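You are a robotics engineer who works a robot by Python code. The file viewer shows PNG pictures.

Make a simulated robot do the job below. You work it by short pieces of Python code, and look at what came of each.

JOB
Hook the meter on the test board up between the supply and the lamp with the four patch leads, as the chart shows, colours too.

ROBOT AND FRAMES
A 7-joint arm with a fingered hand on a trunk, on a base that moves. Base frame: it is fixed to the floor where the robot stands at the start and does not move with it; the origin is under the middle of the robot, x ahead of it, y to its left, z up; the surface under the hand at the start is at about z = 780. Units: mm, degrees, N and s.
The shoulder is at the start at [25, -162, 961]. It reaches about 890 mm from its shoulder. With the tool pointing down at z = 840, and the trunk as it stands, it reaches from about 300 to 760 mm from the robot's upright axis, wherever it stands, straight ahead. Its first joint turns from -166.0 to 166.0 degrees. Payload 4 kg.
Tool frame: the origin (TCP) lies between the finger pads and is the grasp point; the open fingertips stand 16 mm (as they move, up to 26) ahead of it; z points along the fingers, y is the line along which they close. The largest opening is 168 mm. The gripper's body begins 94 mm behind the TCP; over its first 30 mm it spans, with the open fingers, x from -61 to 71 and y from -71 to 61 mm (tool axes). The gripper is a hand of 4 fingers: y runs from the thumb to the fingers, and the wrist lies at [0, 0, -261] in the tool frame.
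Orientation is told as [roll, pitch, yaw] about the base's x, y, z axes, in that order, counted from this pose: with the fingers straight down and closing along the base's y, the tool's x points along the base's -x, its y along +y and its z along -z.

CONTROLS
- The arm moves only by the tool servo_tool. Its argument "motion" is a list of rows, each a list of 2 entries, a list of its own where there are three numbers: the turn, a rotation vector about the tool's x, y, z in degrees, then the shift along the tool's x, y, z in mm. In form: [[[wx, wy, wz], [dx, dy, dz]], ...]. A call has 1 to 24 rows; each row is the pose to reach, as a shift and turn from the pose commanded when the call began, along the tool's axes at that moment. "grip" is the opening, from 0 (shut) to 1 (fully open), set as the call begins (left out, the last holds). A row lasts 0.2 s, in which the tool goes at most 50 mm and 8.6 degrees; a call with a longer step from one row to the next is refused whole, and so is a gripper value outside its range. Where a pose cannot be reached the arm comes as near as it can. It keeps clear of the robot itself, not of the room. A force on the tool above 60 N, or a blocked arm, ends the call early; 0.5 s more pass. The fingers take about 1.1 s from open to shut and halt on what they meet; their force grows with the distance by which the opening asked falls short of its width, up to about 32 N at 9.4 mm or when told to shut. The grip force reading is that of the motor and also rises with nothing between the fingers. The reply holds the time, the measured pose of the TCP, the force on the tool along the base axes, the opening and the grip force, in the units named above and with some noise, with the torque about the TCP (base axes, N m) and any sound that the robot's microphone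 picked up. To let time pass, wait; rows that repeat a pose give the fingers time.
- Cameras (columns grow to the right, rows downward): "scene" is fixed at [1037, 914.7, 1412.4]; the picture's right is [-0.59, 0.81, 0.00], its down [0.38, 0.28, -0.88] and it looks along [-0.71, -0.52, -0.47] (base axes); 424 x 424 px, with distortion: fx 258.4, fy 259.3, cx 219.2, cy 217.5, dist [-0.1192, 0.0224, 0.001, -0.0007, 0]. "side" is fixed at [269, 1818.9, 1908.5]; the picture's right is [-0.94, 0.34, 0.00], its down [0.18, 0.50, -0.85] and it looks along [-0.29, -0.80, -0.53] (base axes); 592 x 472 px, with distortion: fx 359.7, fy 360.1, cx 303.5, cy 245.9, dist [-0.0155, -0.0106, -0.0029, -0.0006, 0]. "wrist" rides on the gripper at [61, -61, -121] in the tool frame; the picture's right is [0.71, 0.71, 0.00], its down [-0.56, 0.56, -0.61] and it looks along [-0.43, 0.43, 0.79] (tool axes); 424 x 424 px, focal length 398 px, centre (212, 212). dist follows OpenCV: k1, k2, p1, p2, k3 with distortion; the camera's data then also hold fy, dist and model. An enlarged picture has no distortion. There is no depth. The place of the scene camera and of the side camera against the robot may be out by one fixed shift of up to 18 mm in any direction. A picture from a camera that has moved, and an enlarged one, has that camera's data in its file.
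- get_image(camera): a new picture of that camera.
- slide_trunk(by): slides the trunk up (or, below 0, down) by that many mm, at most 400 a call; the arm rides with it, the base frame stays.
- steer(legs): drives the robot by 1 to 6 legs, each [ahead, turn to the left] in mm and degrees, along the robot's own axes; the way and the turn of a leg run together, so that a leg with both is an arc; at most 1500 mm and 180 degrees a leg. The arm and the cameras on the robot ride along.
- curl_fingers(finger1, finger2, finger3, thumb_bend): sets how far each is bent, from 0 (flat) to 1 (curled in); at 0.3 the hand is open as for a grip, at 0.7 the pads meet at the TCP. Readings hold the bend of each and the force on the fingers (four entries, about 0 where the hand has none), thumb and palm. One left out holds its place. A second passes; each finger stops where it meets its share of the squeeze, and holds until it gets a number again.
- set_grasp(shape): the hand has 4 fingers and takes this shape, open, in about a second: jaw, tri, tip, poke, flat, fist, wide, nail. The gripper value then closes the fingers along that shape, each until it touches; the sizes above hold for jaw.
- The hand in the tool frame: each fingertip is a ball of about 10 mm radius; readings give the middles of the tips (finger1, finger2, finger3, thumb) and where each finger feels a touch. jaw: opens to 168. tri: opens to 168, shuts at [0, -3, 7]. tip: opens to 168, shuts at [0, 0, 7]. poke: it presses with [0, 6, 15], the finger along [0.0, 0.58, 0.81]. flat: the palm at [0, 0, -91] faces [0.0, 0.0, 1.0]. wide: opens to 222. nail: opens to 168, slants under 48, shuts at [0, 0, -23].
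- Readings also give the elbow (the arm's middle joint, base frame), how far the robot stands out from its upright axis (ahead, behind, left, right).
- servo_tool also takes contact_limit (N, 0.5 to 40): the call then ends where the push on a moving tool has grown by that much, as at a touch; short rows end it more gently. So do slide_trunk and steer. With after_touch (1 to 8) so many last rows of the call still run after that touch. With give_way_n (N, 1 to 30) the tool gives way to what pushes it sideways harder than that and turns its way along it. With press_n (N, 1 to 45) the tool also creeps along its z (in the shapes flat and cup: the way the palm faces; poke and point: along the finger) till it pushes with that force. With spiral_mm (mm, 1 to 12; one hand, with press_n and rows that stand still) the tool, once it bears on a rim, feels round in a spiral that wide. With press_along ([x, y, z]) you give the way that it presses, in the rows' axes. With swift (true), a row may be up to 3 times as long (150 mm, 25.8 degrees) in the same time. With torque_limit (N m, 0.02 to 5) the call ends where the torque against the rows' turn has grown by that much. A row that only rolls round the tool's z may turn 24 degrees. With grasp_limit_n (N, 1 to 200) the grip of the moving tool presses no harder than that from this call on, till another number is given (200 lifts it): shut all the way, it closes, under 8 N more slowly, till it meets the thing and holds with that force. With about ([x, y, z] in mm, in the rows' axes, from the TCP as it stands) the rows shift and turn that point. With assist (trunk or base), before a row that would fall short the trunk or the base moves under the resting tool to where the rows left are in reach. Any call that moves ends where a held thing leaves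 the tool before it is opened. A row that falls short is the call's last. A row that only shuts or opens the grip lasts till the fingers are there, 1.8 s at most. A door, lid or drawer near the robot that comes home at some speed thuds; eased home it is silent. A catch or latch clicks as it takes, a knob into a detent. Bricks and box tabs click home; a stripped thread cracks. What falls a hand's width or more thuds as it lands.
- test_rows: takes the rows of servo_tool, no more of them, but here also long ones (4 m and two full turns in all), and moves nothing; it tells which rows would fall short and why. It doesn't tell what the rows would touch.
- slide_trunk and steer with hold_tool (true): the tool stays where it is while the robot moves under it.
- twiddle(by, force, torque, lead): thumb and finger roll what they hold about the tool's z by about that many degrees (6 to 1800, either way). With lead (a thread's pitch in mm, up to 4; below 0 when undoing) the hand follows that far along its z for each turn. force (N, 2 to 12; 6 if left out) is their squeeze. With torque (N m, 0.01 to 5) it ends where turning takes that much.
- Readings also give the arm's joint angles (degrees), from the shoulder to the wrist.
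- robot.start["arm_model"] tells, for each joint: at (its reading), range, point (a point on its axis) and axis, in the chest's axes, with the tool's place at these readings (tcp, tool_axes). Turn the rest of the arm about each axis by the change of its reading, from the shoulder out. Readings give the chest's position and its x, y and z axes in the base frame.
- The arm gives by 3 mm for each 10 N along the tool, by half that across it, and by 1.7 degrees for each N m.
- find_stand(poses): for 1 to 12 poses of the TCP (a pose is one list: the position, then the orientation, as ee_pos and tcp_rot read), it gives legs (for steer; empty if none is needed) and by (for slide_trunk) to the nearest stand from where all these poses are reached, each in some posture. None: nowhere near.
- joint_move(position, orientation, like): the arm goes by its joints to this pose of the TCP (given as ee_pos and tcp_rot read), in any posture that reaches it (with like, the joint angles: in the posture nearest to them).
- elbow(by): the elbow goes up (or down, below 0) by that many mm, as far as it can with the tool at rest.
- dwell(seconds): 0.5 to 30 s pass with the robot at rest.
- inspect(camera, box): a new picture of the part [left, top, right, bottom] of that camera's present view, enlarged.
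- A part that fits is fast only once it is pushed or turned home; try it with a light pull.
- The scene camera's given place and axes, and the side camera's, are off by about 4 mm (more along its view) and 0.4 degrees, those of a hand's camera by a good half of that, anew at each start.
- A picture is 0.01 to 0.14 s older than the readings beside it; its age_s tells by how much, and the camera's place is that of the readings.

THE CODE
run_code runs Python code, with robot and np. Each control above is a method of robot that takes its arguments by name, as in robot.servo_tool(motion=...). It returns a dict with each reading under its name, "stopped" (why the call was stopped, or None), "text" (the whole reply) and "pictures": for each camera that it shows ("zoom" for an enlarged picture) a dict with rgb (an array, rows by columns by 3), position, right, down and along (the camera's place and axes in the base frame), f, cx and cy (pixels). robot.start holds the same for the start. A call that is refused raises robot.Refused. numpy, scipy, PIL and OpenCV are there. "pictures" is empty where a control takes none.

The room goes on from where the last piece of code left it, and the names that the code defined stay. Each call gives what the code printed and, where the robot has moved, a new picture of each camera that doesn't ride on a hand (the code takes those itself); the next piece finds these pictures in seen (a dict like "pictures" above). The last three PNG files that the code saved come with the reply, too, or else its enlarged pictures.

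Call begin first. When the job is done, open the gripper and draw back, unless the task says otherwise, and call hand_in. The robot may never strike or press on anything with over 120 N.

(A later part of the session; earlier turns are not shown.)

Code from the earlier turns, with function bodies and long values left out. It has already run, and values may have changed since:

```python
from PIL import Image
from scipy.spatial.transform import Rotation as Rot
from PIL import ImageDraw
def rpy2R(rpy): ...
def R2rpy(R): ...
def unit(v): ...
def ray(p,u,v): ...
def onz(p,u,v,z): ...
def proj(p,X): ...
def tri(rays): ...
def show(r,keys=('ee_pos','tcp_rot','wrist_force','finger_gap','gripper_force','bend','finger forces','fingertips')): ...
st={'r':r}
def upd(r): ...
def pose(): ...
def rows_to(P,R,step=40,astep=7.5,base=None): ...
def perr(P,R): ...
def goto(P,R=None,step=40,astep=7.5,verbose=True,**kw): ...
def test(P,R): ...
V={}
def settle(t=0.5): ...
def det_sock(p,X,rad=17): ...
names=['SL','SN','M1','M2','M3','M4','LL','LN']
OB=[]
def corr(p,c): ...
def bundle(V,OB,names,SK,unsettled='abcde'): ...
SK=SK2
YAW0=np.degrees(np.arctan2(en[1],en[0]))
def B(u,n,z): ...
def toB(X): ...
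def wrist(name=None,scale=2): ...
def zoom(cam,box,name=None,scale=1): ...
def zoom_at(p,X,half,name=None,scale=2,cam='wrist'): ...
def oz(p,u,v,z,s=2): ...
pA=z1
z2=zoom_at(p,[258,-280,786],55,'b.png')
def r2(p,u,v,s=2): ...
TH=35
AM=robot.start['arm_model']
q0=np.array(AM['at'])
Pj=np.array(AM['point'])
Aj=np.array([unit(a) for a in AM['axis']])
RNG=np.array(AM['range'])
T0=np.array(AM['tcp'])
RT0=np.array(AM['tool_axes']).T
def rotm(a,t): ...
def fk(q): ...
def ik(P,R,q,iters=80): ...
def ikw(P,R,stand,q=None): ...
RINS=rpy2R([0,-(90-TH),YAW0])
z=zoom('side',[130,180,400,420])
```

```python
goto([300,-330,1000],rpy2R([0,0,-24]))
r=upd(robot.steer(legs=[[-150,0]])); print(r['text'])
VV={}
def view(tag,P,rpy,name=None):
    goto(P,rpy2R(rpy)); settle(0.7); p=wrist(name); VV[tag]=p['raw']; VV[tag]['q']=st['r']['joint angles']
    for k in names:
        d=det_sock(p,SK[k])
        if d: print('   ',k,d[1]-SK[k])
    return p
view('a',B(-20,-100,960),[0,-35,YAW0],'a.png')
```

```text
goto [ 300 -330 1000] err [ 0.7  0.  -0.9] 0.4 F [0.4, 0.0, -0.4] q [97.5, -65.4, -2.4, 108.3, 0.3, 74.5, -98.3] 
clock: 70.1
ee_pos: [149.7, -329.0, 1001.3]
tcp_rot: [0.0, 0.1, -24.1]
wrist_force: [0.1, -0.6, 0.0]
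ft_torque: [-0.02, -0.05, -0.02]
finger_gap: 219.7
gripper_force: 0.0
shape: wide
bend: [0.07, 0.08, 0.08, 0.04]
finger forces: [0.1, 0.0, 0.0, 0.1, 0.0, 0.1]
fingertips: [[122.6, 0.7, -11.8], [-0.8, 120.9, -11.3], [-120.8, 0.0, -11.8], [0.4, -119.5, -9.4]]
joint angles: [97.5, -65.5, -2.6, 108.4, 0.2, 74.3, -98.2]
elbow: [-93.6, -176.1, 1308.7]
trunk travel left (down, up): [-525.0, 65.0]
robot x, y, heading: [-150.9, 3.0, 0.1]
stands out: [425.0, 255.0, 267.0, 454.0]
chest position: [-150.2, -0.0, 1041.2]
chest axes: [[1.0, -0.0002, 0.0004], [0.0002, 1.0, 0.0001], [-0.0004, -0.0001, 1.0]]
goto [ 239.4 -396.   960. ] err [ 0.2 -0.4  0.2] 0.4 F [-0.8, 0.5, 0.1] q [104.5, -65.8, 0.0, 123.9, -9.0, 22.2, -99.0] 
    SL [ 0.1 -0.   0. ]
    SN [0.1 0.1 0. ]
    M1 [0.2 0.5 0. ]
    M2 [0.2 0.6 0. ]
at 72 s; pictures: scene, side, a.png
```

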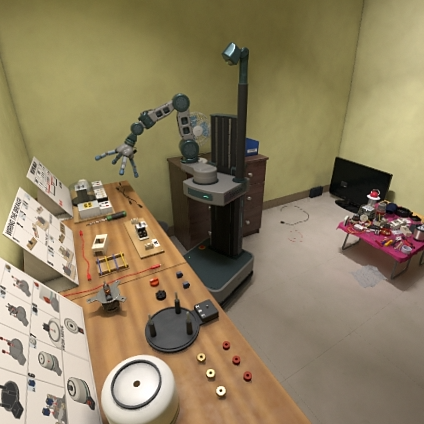

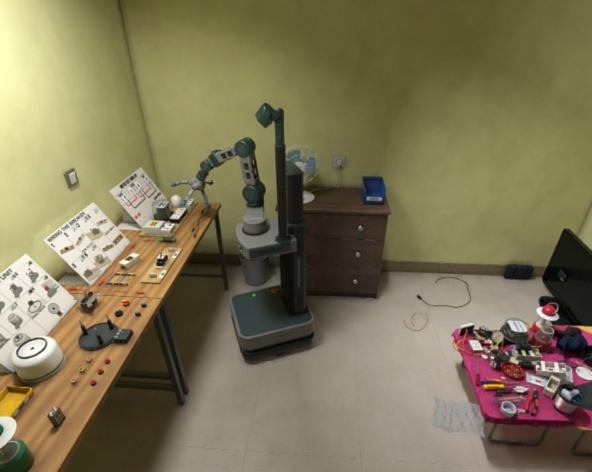

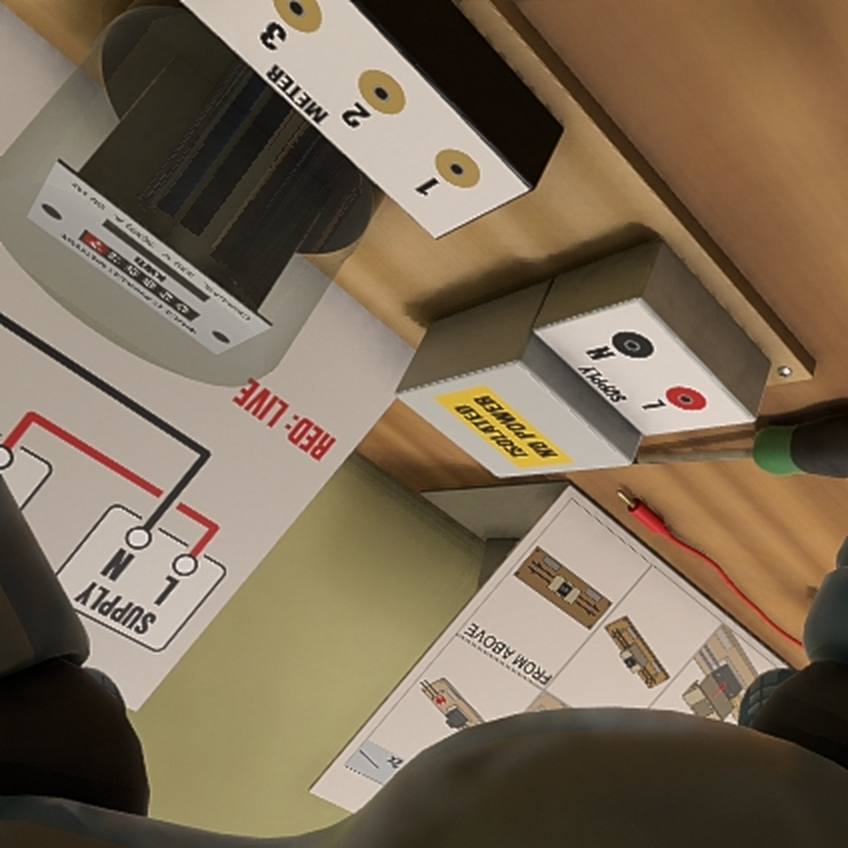

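```python
view('b',B(-150,-90,960),[0,-45,YAW0])
view('c',B(-230,-70,930),[0,-25,YAW0])
view('d',B(-60,-40,950),[-25,0,YAW0])
view('e',B(20,-30,970),[0,25,-116])
view('f',B(-60,-40,960),[-20,10,-116],'a.png')
view('g',B(60,-60,900),[0,0,-70],'b.png')
V2=dict(V); OB2=list(OB)
for v,p in VV.items():
    V2['n'+v]=p
    for k in names:
        d=det_sock(p,SK[k])
        if d: OB2.append(('n'+v,k,d[0]))
CAL2,SK2=bundle(V2,OB2,names,SK,unsettled=['a','b','c','d','e'])
```

```text
goto [ 196.3 -519.   960. ] err [-0.8 -0.1 -1. ] 0.6 F [-0.6, 1.2, -0.3] q [113.6, -49.8, 15.0, 112.3, -28.2, 13.8, -114.0] 
    M1 [ 0.8 -0.6  0. ]
    M2 [ 0.8 -0.7  0. ]
    M3 [ 0.9 -0.8  0. ]
    M4 [ 0.8 -0.9  0. ]
goto [ 182.4 -600.3  930. ] err [0.9 2.8 0.9] 0.3 F [0.5, -1.0, -1.0] q [102.3, -35.7, 33.1, 80.0, -24.5, 45.2, -111.9] 
    M1 [1.2 0.2 0. ]
    M2 [1.2 0.  0. ]
    M3 [ 1.1 -0.1  0. ]
    M4 [ 1.  -0.3  0. ]
    LL [ 1.1 -0.6  0. ]
    LN [ 1.1 -0.7  0. ]
goto [ 278.3 -456.7  950. ] err [ 0.1 -1.8 -0.7] 0.3 F [0.0, -0.1, 0.5] q [69.1, -48.0, 27.1, 86.5, 50.9, 57.2, -133.0] 
    M1 [-0.4  0.1  0. ]
    M2 [-0.5  0.2  0. ]
    M3 [-0.7  0.1  0. ]
    M4 [-0.4  0.4  0. ]
goto [ 319.6 -387.5  970. ] err [24.1 42.  13.2] 64.8 F [0.1, 0.1, -0.1] q [43.4, -8.6, 37.9, 63.9, 66.9, 80.5, -133.2] 
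    M1 [1.1 0.3 0. ]
    M2 [1.1 0.2 0. ]
    M3 [ 0.9 -0.   0. ]
    M4 [0.9 0.1 0. ]
goto [ 278.3 -456.7  960. ] err [-13.3 -29.    3.9] 57.0 F [-0.8, -0.2, -0.3] q [43.5, -8.9, 37.9, 64.0, 67.5, 80.6, -132.8] 
    M1 [ 0.1 -0.4  0. ]
    M2 [ 0.2 -0.4  0. ]
    M3 [ 0.1 -0.5  0. ]
    M4 [ 0.1 -0.3  0. ]
goto [ 308.2 -338.8  900. ] err [-2.1  0.3  0.3] 0.2 F [-0.5, 0.5, -0.4] q [104.4, -91.6, 64.0, 26.0, 85.0, 89.9, -118.0] 
    SL [-0.3  0.1  0. ]
    SN [-0.3  0.2  0. ]
cal [-1.91, -0.9, -0.47, 0.12, -0.24, -0.02] sd [0.48, 0.54, 0.58, 0.08, 0.08, 0.08] chi 0.40448261587592926
SL [ 399.  -282.1  823.3]
SN [ 382.9 -318.8  823.4]
M1 [ 339.2 -417.7  823.8]
M2 [ 323.9 -452.6  823.9]
M3 [ 308.7 -487.4  823.9]
M4 [ 293.4 -522.2  823.9]
LL [ 250.1 -621.1  823.9]
LN [ 234.1 -657.7  824. ]
[[ 0.5 -0.2 -1.  -0.   0.1  0. ]
 [ 0.2  0.1  0.4  0.  -0.   0. ]
 [ 0.7 -0.8  0.9  0.1  0.   0.1]
 [-0.1  0.  -0.1  0.   0.  -0. ]
 [-0.4 -0.1  0.1  0.  -0.   0. ]
 [-0.1  0.7 -0.2 -0.1 -0.  -0. ]
 [-0.  -0.3  0.1  0.  -0.  -0. ]
 [ 0.1 -0.2 -0.1  0.   0.  -0. ]
 [ 0.1  0.1  0.4 -0.   0.   0. ]
 [-0.3  0.1 -0.4 -0.  -0.  -0. ]
 [ 0.4  0.2  0.  -0.   0.   0. ]
 [ 0.2 -0.2  0.1  0.   0.   0. ]
 [-0.5  0.2 -0.  -0.  -0.  -0. ]
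 [-0.3 -0.7  0.2  0.  -0.  -0. ]
 [ 0.3 -0.1  0.   0.   0.   0. ]
 [-0.   0.3 -0.  -0.  -0.  -0. ]]
at 84 s; pictures: scene, side, a.png, b.png
```

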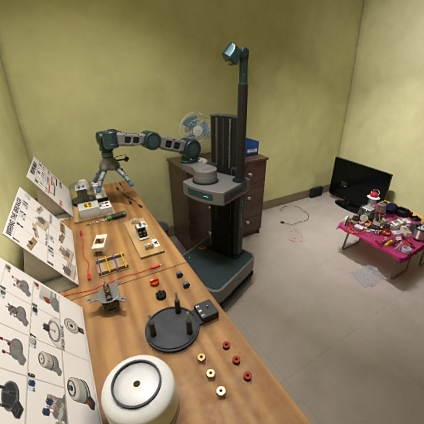

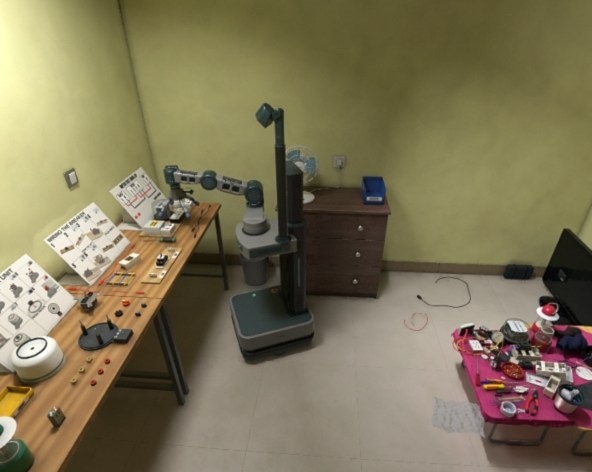

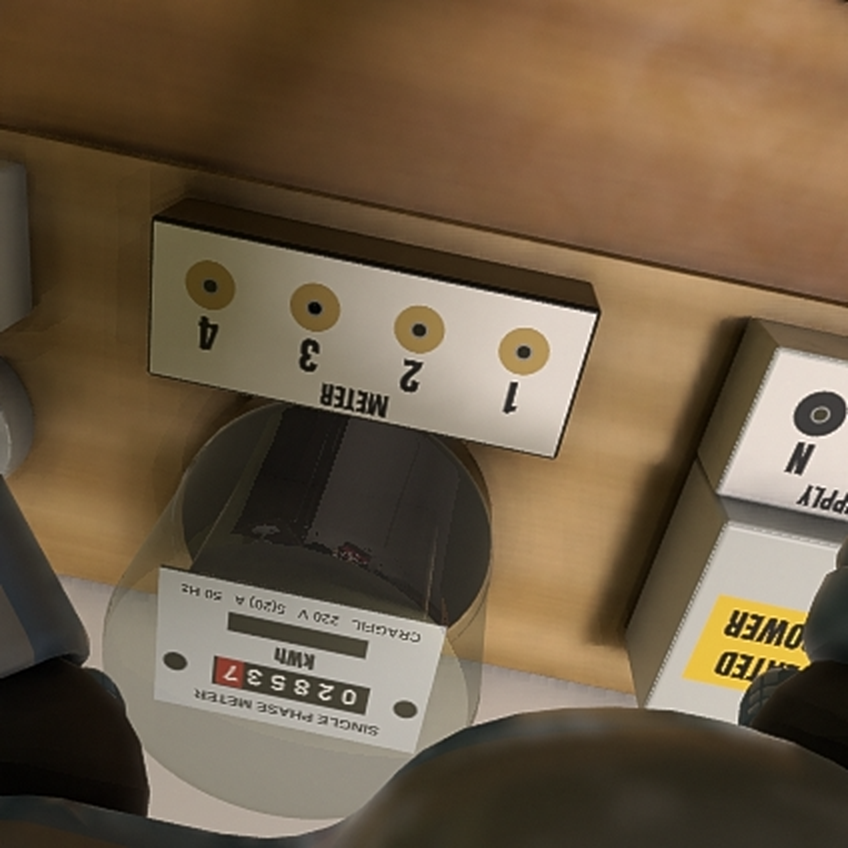

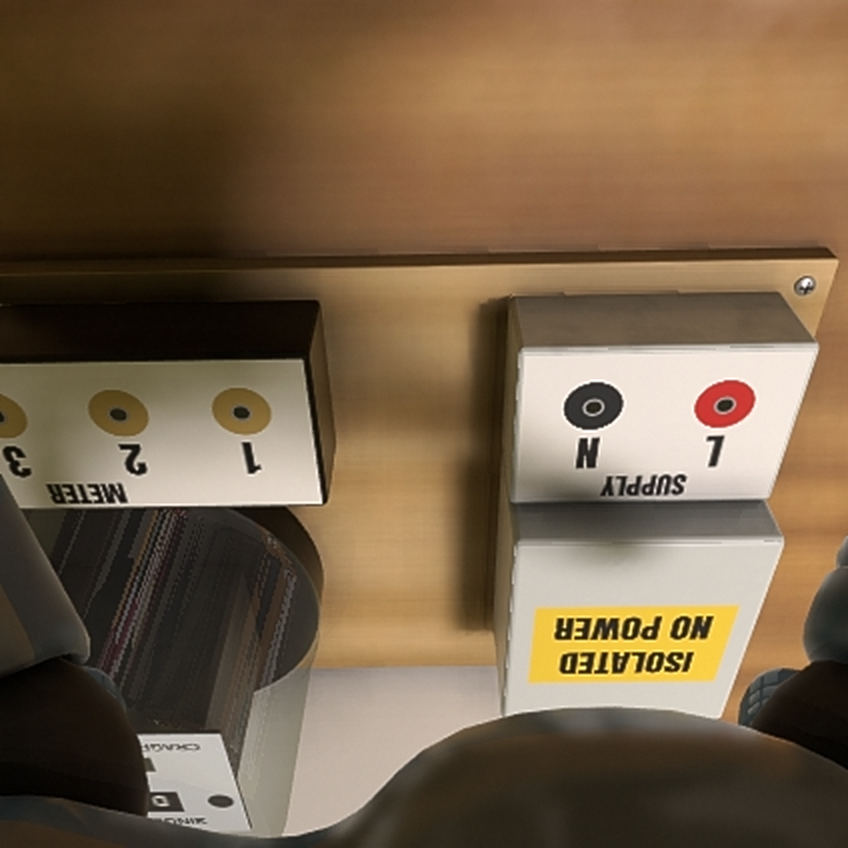

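```python
CAL=CAL2; SK=SK2
pA=corr(pA['raw'],CAL); z2=corr(z2['raw'],CAL)
print(tri([r2(pA,665,137),r2(z2,657,680)]))
print(tri([r2(pA,480,305),r2(z2,525,519)]))
_goto=goto
class Short(Exception): pass
def goto(P,R=None,step=40,astep=7.5,verbose=True,check=True,**kw):
    if R is None: R=pose()[1]
    if check:
        rows=rows_to(P,R,step,astep)
        if len(rows)>24: rows=rows_to(P,R,np.linalg.norm(np.array(P)-pose()[0])/23+1,Rot.from_matrix(pose()[1].T@R).magnitude()*57.3/23+0.1)
        t=robot.test_rows(motion=rows)
        if 'every row is in reach' not in t['text']: raise Short(t['text'])
    r=_goto(P,R,step,astep,verbose,**kw)
    e,a=perr(P,R)
    if not r['stopped'] and (np.linalg.norm(e)>8 or a>4): raise Short('fell short '+r['text'])
    return r
def stand():
    r=st['r']; c=r['chest position']; ax=r['chest axes'][0]; return (c[0],c[1],np.degrees(np.arctan2(ax[1],ax[0])),c[2])
def jmove(P,rpy,q=None):
    q,e,m=ikw(P,rpy2R(rpy),stand(),q); print('ik',q,round(e,1),round(m))
    r=upd(robot.joint_move(position=list(map(float,P)),orientation=list(map(float,rpy)),like=list(map(float,q))))
    print('jmove',perr(P,rpy2R(rpy)),r['joint angles'],r['stopped']); return r
try:
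    goto(B(60,-130,960))
except Short as e: print(e)
print(st['r']['text'])
```

```text
(array([ 267.1, -254.3,  789.1]), [1.5079974814193655, 1.5079974814193111])
(array([ 258.5, -270.3,  790.9]), [1.2923925815044333, 1.2923925815044148])
goto [ 244.1 -310.7  960. ] err [ 0.2  0.8 -1. ] 0.0 F [1.3, 1.3, 0.0] q [125.5, -112.1, 50.0, 40.0, 71.3, 90.1, -105.1] 
clock: 85.0
ee_pos: [243.9, -311.5, 961.0]
tcp_rot: [0.1, 0.1, -69.7]
wrist_force: [1.3, 1.3, 0.0]
ft_torque: [0.02, 0.02, 0.0]
finger_gap: 219.7
gripper_force: 0.0
shape: wide
bend: [0.07, 0.08, 0.08, 0.04]
finger forces: [0.0, 0.0, 0.1, 0.0, 0.0, 0.1]
fingertips: [[122.6, 0.7, -11.8], [-0.8, 120.9, -11.3], [-120.8, 0.0, -11.8], [0.4, -119.5, -9.4]]
joint angles: [125.5, -112.1, 50.0, 40.0, 71.3, 90.1, -105.1]
elbow: [36.1, -183.9, 1183.7]
joints allow a turn about the tool's z of: [280.0, -40.0]
trunk travel left (down, up): [-525.0, 65.0]
robot x, y, heading: [-150.6, 3.0, 0.1]
stands out: [523.0, 255.0, 267.0, 440.0]
chest position: [-148.8, -0.1, 1045.0]
chest axes: [[1.0, -0.0003, -0.0002], [0.0003, 1.0, 0.0002], [0.0002, -0.0002, 1.0]]
at 85 s; pictures: scene, side
```

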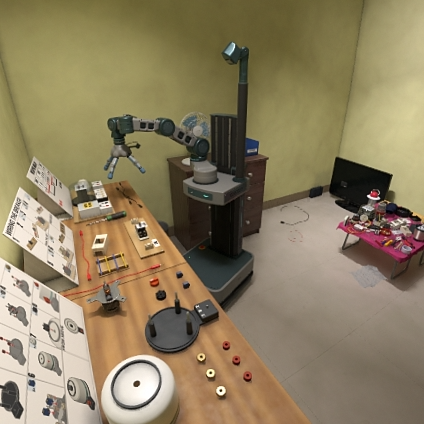

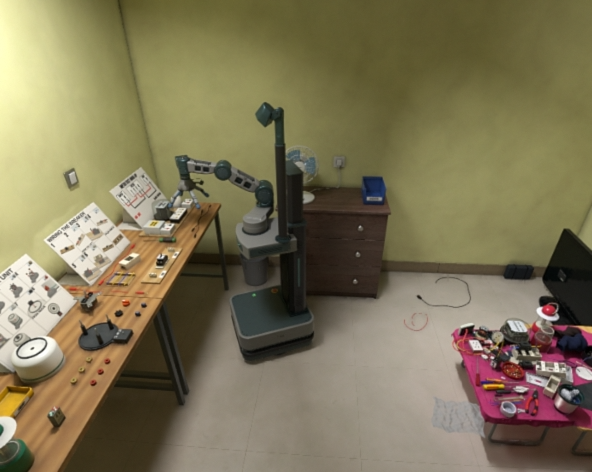

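```python
jmove(B(60,-150,990),[0,0,-100],q=[90,-50,10,100,0,70,-30])
r=upd(robot.set_grasp(shape='jaw')); settle(0.5)
r=upd(robot.curl_fingers(finger3=1.0)); settle(1.5)
r=upd(robot.curl_fingers(finger1=0.89)); settle(2.5)
show(st['r'])
r=upd(robot.curl_fingers(finger2=0.63,thumb_bend=0.63)); settle(1.0); show(st['r'])
goto([258,-283,900],rpy2R([0,TH,-116])); settle()
p=wrist('a.png')
```

```text
ik [ 74.6 -46.9  -2.8 111.5  -0.   71.3 -17.8] 0.0 35
jmove (array([-0.4, 10.1, -0.5]), np.float64(0.5101068618507252)) [78.1, -50.6, -0.7, 108.0, 0.7, 72.3, -18.3] None
stopped: None | ee_pos=[226.1, -302.1, 990.0] tcp_rot=[0.0, 0.1, -100.2] wrist_force=[0.2, -0.9, -0.5] finger_gap=84.6 gripper_force=0.0 bend=[0.87, 0.3, 1.0, 0.29] finger forces=[0.1, 0.0, 0.0, 0.0, 0.0, 0.1] fingertips=[[-16.3, -0.2, -23.2], [0.1, 94.4, 7.5], [23.2, -0.4, -54.2], [0.1, -93.9, 5.7]]
stopped: None | ee_pos=[226.1, -302.1, 990.0] tcp_rot=[0.0, 0.1, -100.2] wrist_force=[-0.4, 0.2, -0.1] finger_gap=27.4 gripper_force=0.1 bend=[0.87, 0.63, 1.0, 0.63] finger forces=[0.0, 0.0, 0.1, 0.0, 0.0, 0.0] fingertips=[[-16.3, -0.2, -23.2], [-0.3, 23.7, 7.0], [23.2, -0.4, -54.2], [0.4, -24.1, 7.0]]
goto [ 258 -283  900] err [-0.3 -0.1  1.8] 0.4 F [-0.4, -0.7, -1.1] q [77.1, -21.3, 24.3, 109.7, -53.5, 52.1, 11.6]
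at 100 s; pictures: scene, side, a.png
```

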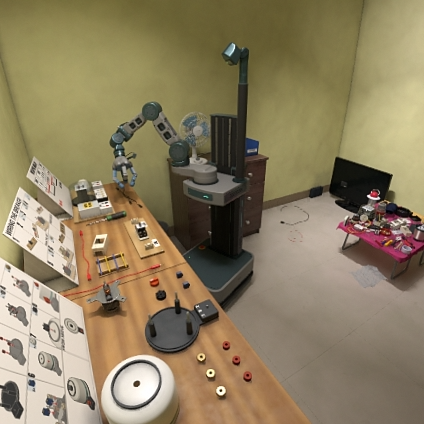

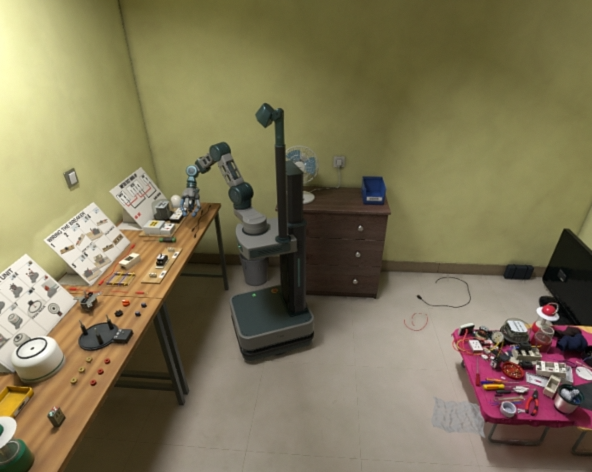

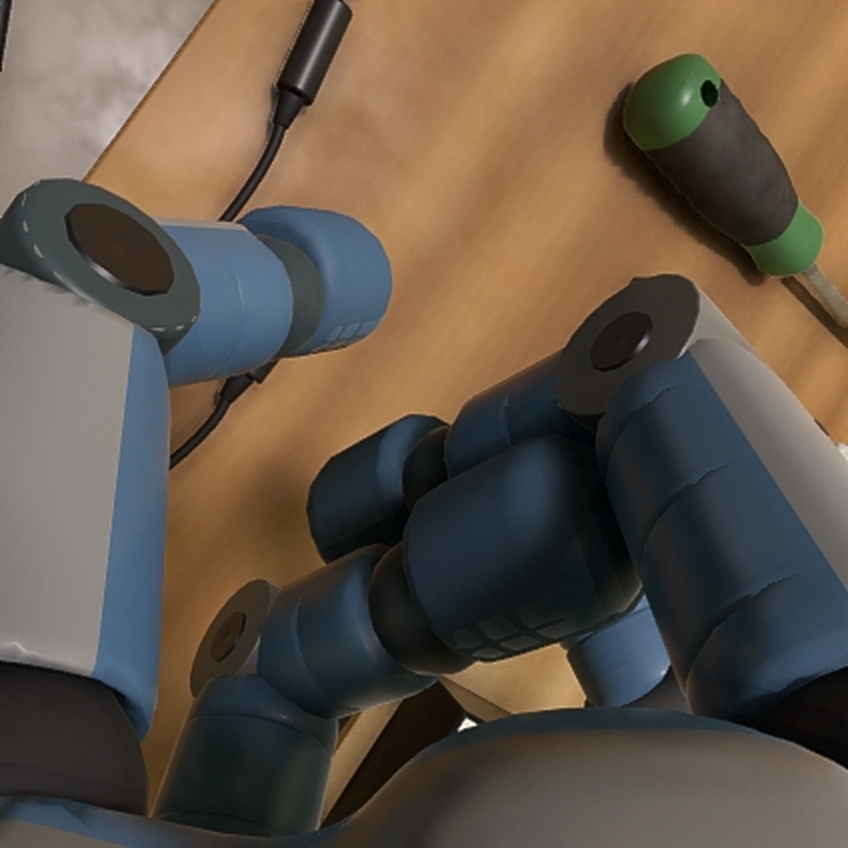

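```python
def cam_in_tool(p):
    P,R=pose(); return R.T@(p['position']-P),R.T@np.array([p['right'],p['down'],p['along']]).T
CT,CR=cam_in_tool(p); print(CT,np.round(CR,3).tolist())
def look_pose(X,R,uv=(240,85),dist=210):
    d=CR@unit([(uv[0]-212)/398.1,(uv[1]-212)/398.1,1]); return np.array(X)-R@(CT+d*dist)
def plug_lines(F,d):
    # F: centre of the body's front face, d: pin direction
    return [(F,F+18*d,2),(F-30*d,F,6),(F-40*d,F-30*d,3.3)]
def overlay(p,name,plugs=(),pts=(),circles=(),scale=2):
    im=Image.fromarray(p['rgb']); im=im.resize((im.width*scale,im.height*scale),Image.LANCZOS); D=ImageDraw.Draw(im)
    def pr(X): return tuple(proj(p,X)*scale)
    for F,d in plugs:
        for a,b,r_ in plug_lines(np.array(F),np.array(d)):
            s=unit(np.cross(d,(a+b)/2-p['position'])); t=np.cross(s,d)
            for sg in(1,-1): D.line([pr(a+sg*r_*s),pr(b+sg*r_*s)],fill=(0,255,0))
            for c in (a,b): D.line([pr(c+r_*(s*np.cos(x)+t*np.sin(x))) for x in np.linspace(0,6.284,25)],fill=(0,255,0))
    for X in pts:
        u,v=pr(X); D.line([(u-6,v),(u+6,v)],fill=(0,255,255)); D.line([(u,v-6),(u,v+6)],fill=(0,255,255))
    for X,r_ in circles:
        D.line([pr(X+r_*np.array([np.cos(x),np.sin(x),0])) for x in np.linspace(0,6.284,37)],fill=(255,0,255))
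    im.save(name)
F=np.array([258.3,-270.2,786]); d=unit([13.1,26.3,0])
R=rpy2R([0,TH,-116]); P=look_pose(F-10*d,R,dist=200); print(P)
goto(P,R); settle(0.7)
p=wrist(); overlay(p,'a.png',[(F,d)])
z=zoom_at(p,F-10*d,70); overlay(z,'b.png',[(F,d)])
```

```text
[  59.5  -62.7 -122.4] [[0.706, -0.557, -0.437], [0.708, 0.559, 0.431], [0.005, -0.614, 0.79]]
[ 235.2 -329.3  828. ]
goto [ 235.2 -329.3  828. ] err [ 0.2  0.7 -2.7] 0.5 F [-0.4, -0.1, -0.3] q [79.8, -19.1, 37.1, 104.9, -46.9, 49.9, -1.1]
at 101 s; pictures: scene, side, a.png, b.png
```

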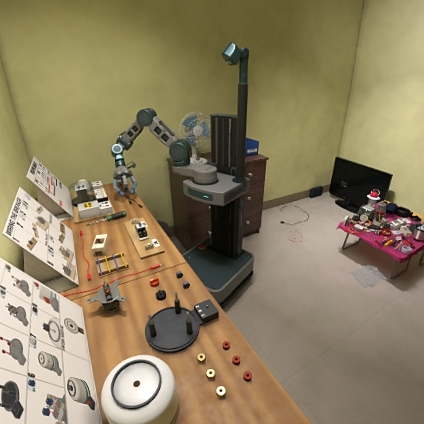

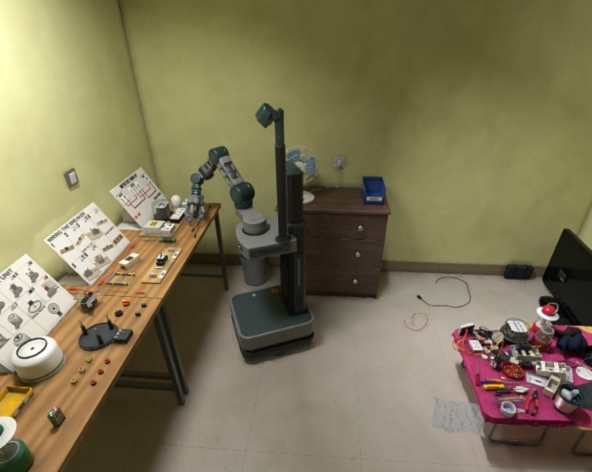

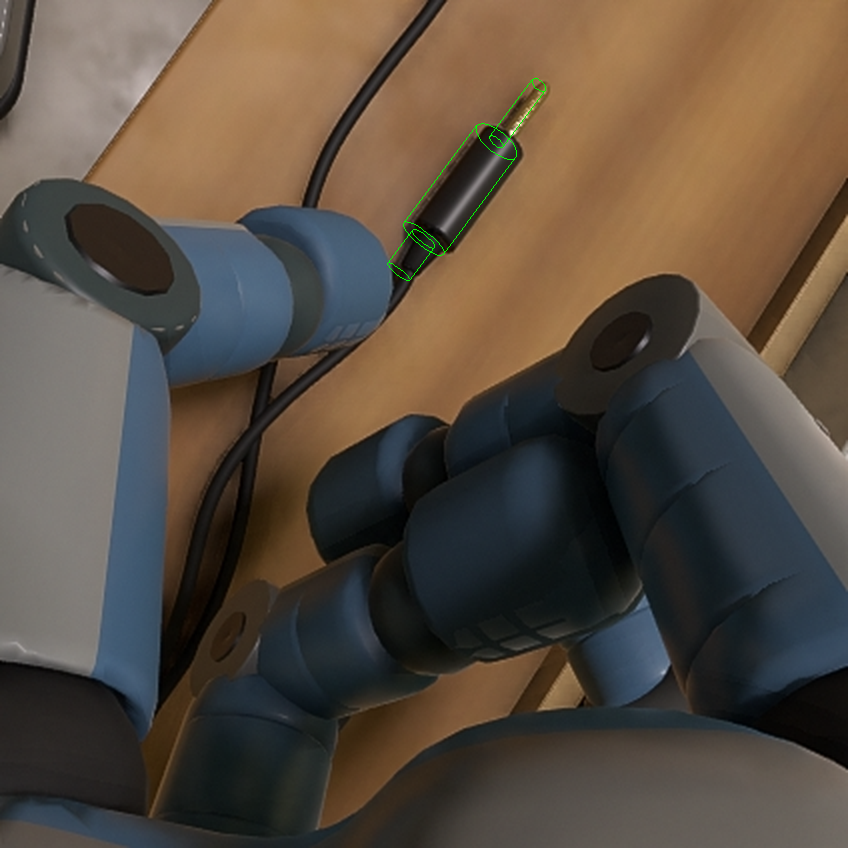

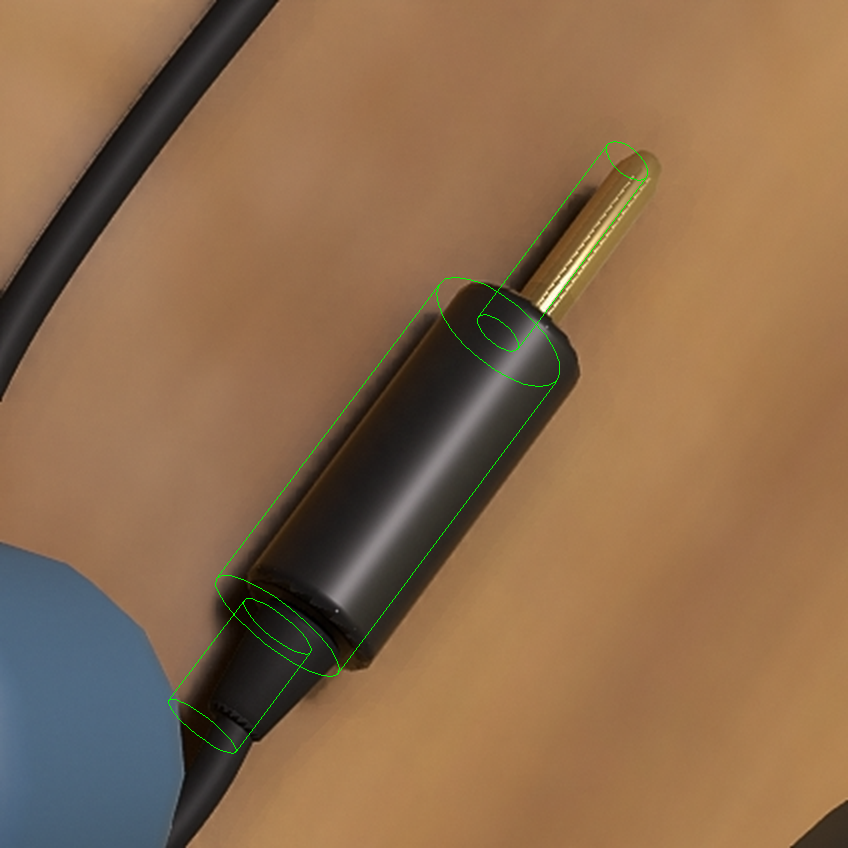

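```python
print(tri([r2(pA,665,137),r2(z2,657,680),r2(z,652,157)]))
print(tri([r2(pA,480,305),r2(z2,525,519),r2(z,521,334)]))
print(tri([r2(pA,196,560),r2(z2,274,225),r2(z,305,623)]))
for zz in (786,788,790): print(oz(z,521,334,zz),oz(z,305,623,zz),oz(pA,480,305,zz),oz(z2,525,519,zz))
F=oz(z,521,334,788); d=unit(F-oz(z,305,623,788)); yaw=np.degrees(np.arctan2(d[1],d[0]))-180; print(F,yaw)
R=rpy2R([0,TH,yaw]); G=F-17*d
def tcp_for(G,R,off=(0,0,7)): return np.array(G)-R@np.array(off,float)
goto(tcp_for(G+[0,0,30],R),R); 
goto(tcp_for(G+[0,0,14],R),R); settle(); print(perr(tcp_for(G+[0,0,14],R),R))
def tips():
    P,R=pose(); return (R@np.array(st['r']['fingertips']).T).T+P
print(tips())
def move_rel(dv,n=1,**kw):
    R=pose()[1]; d=R.T@np.array(dv,float)
    return upd(robot.servo_tool(motion=[[[0,0,0],list(map(float,d*i/n))] for i in range(1,n+1)],**kw))
r=move_rel([0,0,-16],16,contact_limit=2); print(r['text']); print(tips())
p=wrist(); overlay(p,'a.png',[(F,d)])
zoom('side',[170,185,220,235],'b.png',2)
```

```text
(array([ 267. , -254.3,  789. ]), [1.4178642956962313, 1.5982796651308278, 0.18071675299778817])
(array([ 258.8, -270.4,  789.5]), [1.2894092650498792, 1.3622313665157986, 0.3037379710077962])
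(array([ 245.8, -296.6,  789.6]), [1.429308586420296, 1.5152528199836999, 0.1788896841252483])
[ 260.3 -269.7  786. ] [ 247.2 -296.2  786. ] [ 258.2 -270.2  786. ] [ 261.5 -270.3  786. ]
[ 259.3 -270.2  788. ] [ 246.3 -296.5  788. ] [ 257.9 -269.9  788. ] [ 260.7 -270.6  788. ]
[ 258.3 -270.8  790. ] [ 245.5 -296.7  790. ] [ 257.7 -269.6  790. ] [ 260.  -270.9  790. ]
[ 259.3 -270.2  788. ] -116.39557923340917
goto [ 250.  -289.1  823.7] err [-1.1  1.1  2.4] 0.4 F [-0.2, -0.3, 0.0] q [78.5, -22.7, 33.9, 113.4, -43.2, 42.4, -2.1] 
goto [ 250.  -289.1  807.7] err [-0.  -0.9  0.5] 0.5 F [0.0, -0.9, -0.6] q [78.2, -22.8, 36.0, 113.3, -41.8, 41.3, -3.4] 
(array([ 0.2, -0.8,  0.2]), np.float64(0.4979741559184177))
[[ 237.7 -312.   817.2]
 [ 272.6 -295.6  801.5]
 [ 244.6 -300.1  865.6]
 [ 230.2 -273.6  802.1]]
clock: 106.4
ee_pos: [247.9, -289.6, 797.0]
tcp_rot: [-0.4, 34.9, -116.7]
wrist_force: [-0.2, -0.1, 2.2]
ft_torque: [-0.03, -0.02, -0.03]
finger_gap: 27.1
gripper_force: 0.6
shape: fingers
bend: [0.87, 0.63, 1.0, 0.63]
finger forces: [0.0, 1.5, 0.0, 0.0, 0.1, 0.1]
fingertips: [[-16.3, -0.2, -23.2], [-0.3, 23.7, 7.0], [22.8, 0.3, -55.0], [0.4, -24.1, 7.0]]
touch: [-, [-6.0, 24.7, 17.8], -, -]
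joint angles: [78.3, -22.8, 37.3, 113.4, -40.9, 40.2, -4.7]
elbow: [51.3, -316.4, 1225.7]
joints allow a turn about the tool's z of: [190.0, -200.0]
trunk travel left (down, up): [-525.0, 65.0]
robot x, y, heading: [-150.6, 3.0, 0.1]
stands out: [459.0, 255.0, 267.0, 486.0]
chest position: [-149.4, -1.7, 1040.6]
chest axes: [[1.0, -0.0004, 0.0001], [0.0004, 1.0, 0.0001], [-0.0001, -0.0001, 1.0]]
stopped in row 14: the force on the tool changed by as much as was asked; the commanded pose now lies on the row's line, as far along as the tool got
[[ 235.9 -313.4  806.7]
 [ 270.8 -296.8  791. ]
 [ 242.8 -301.3  855.2]
 [ 228.2 -275.   791.6]]
at 106 s; pictures: scene, side, a.png, b.png
```

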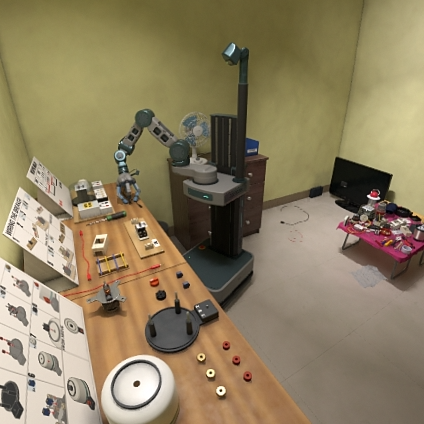

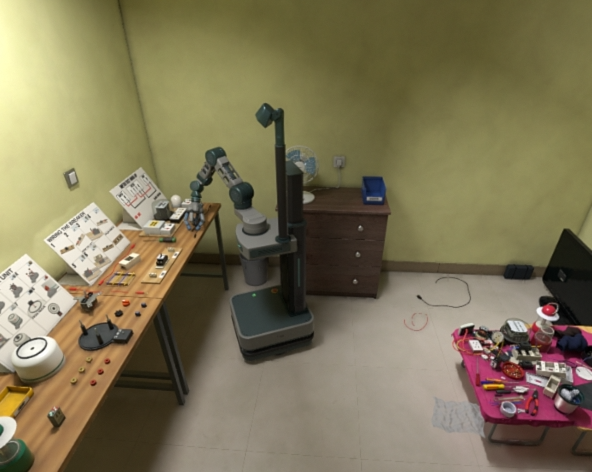

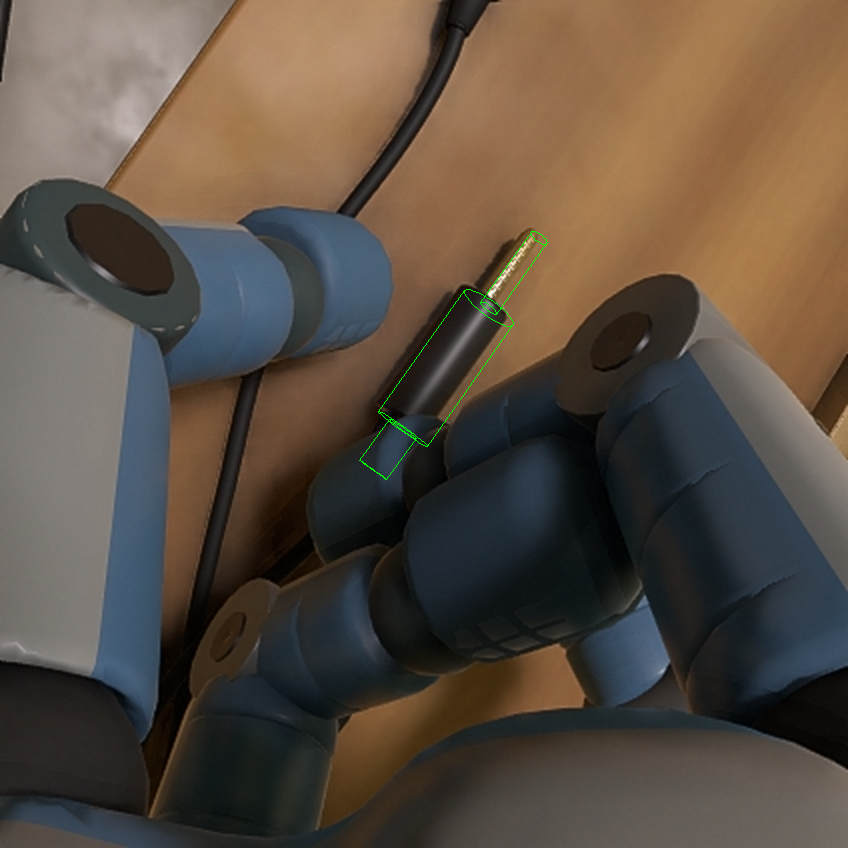

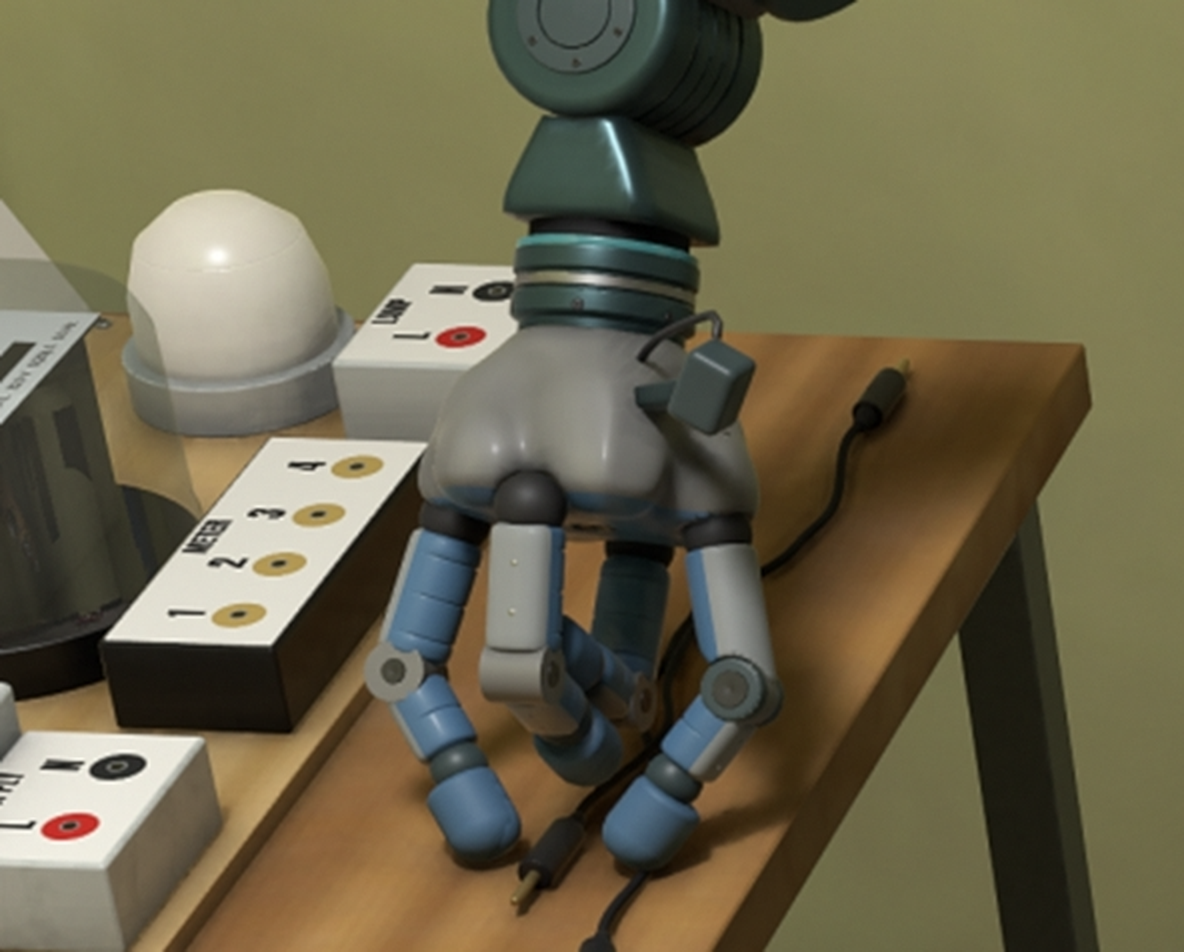

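```python
def showf(r=None):
    r=r or st['r']; print('F',r['wrist_force'],'gf',r['gripper_force'],'bend',r['bend'],'ff',r['finger forces'],'tips',r['fingertips'][1],r['fingertips'][3],'touch',r.get('touch'),r['stopped'] or '')
r=upd(robot.servo_tool(motion=[[[0,0,0],[0,0,0]]],grasp_limit_n=16)); showf(); print(r['shape'])
for b in (0.66,0.68,0.70):
    r=upd(robot.curl_fingers(finger2=b,thumb_bend=b)); showf()
p=wrist('a.png')
zoom('side',[170,185,220,235],'b.png',2)
```

```text
F [0.3, 0.5, 0.8] gf 0.2 bend [0.87, 0.63, 1.0, 0.63] ff [0.1, 0.4, 0.0, 0.0, 0.0, 0.0] tips [0.3, 24.7, 6.4] [0.4, -24.1, 7.0] touch [None, [-5.6, 25.9, 18.6], None, None] 
fingers
F [-0.1, 0.3, -0.4] gf 0.0 bend [0.87, 0.66, 1.0, 0.66] ff [0.0, 0.0, 0.0, 0.0, 0.0, 0.0] tips [0.7, 17.3, 6.1] [-1.0, -18.1, 7.2] touch None 
F [-0.1, 0.1, 0.4] gf 0.1 bend [0.87, 0.68, 1.0, 0.68] ff [0.1, 0.2, 0.1, 0.1, 0.1, 0.1] tips [-0.5, 14.2, 7.0] [-0.3, -14.2, 7.0] touch None 
F [-0.4, -0.3, 5.2] gf 6.7 bend [0.87, 0.67, 1.0, 0.7] ff [0.0, 7.7, 0.1, 0.0, 6.2, 0.0] tips [0.1, 13.7, 8.7] [-0.3, -8.9, 7.8] touch [None, [-3.2, 10.6, 14.0], None, [-2.6, -3.0, 11.6]]
at 111 s; pictures: scene, side, a.png, b.png
```

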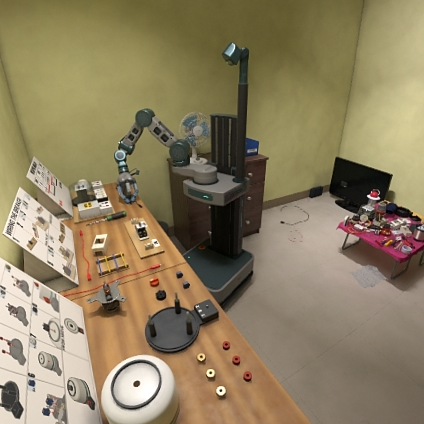

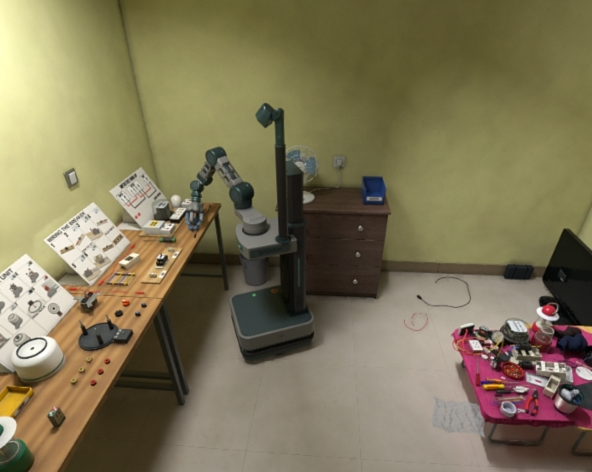

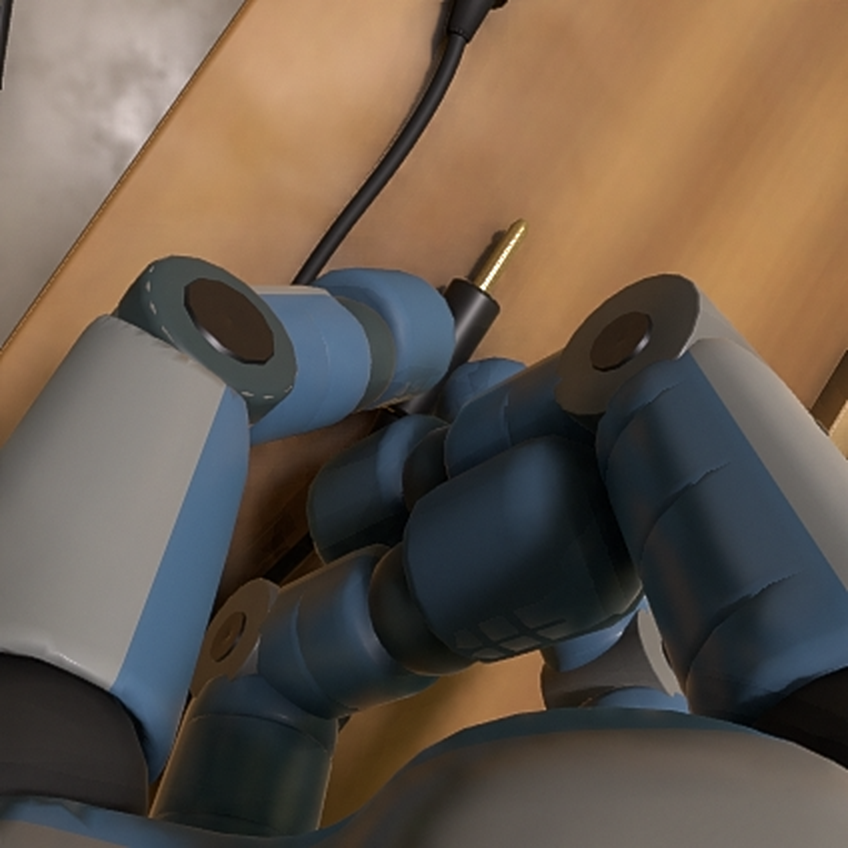

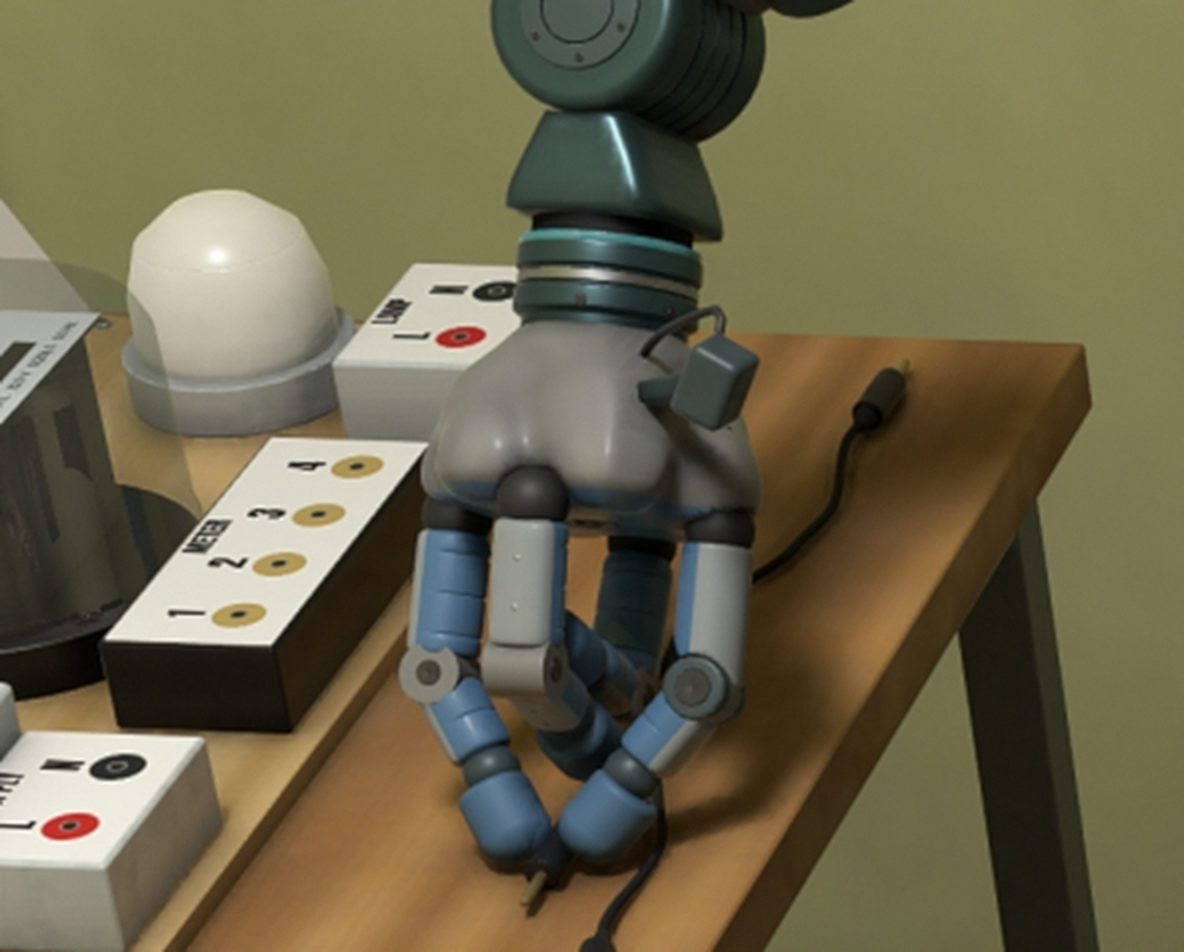

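```python
r=move_rel([0,0,4],4); showf()
r=move_rel([0,0,10],4); showf()
settle(1); showf()
p=wrist('a.png')
zoom('side',[175,195,210,230],'b.png',2)
zoom('scene',[110,175,150,215],'c.png',2)
```

```text
F [0.0, 0.1, 1.9] gf 0.5 bend [0.87, 0.7, 1.0, 0.7] ff [0.1, 1.1, 0.1, 0.0, 0.8, 0.0] tips [0.1, 10.2, 7.0] [-0.5, -9.7, 6.9] touch [None, [-4.6, 4.2, 11.9], None, [-3.3, -2.9, 12.5]] stopped in row 4: the held thing left the tool; the commanded pose is now the measured one
F [-1.0, -0.7, 0.3] gf 0.0 bend [0.87, 0.7, 1.0, 0.71] ff [0.1, 0.0, 0.0, 0.0, 0.1, 0.1] tips [0.1, 9.2, 7.5] [0.4, -9.3, 6.5] touch None stopped in row 4: the held thing left the tool; the commanded pose is now the measured one
F [-0.2, -0.2, 1.2] gf 0.0 bend [0.87, 0.7, 1.0, 0.71] ff [0.0, 0.1, 0.0, 0.0, 0.0, 0.0] tips [0.1, 9.2, 7.5] [-0.2, -10.1, 6.6] touch None
at 114 s; pictures: scene, side, a.png, b.png, c.png
```

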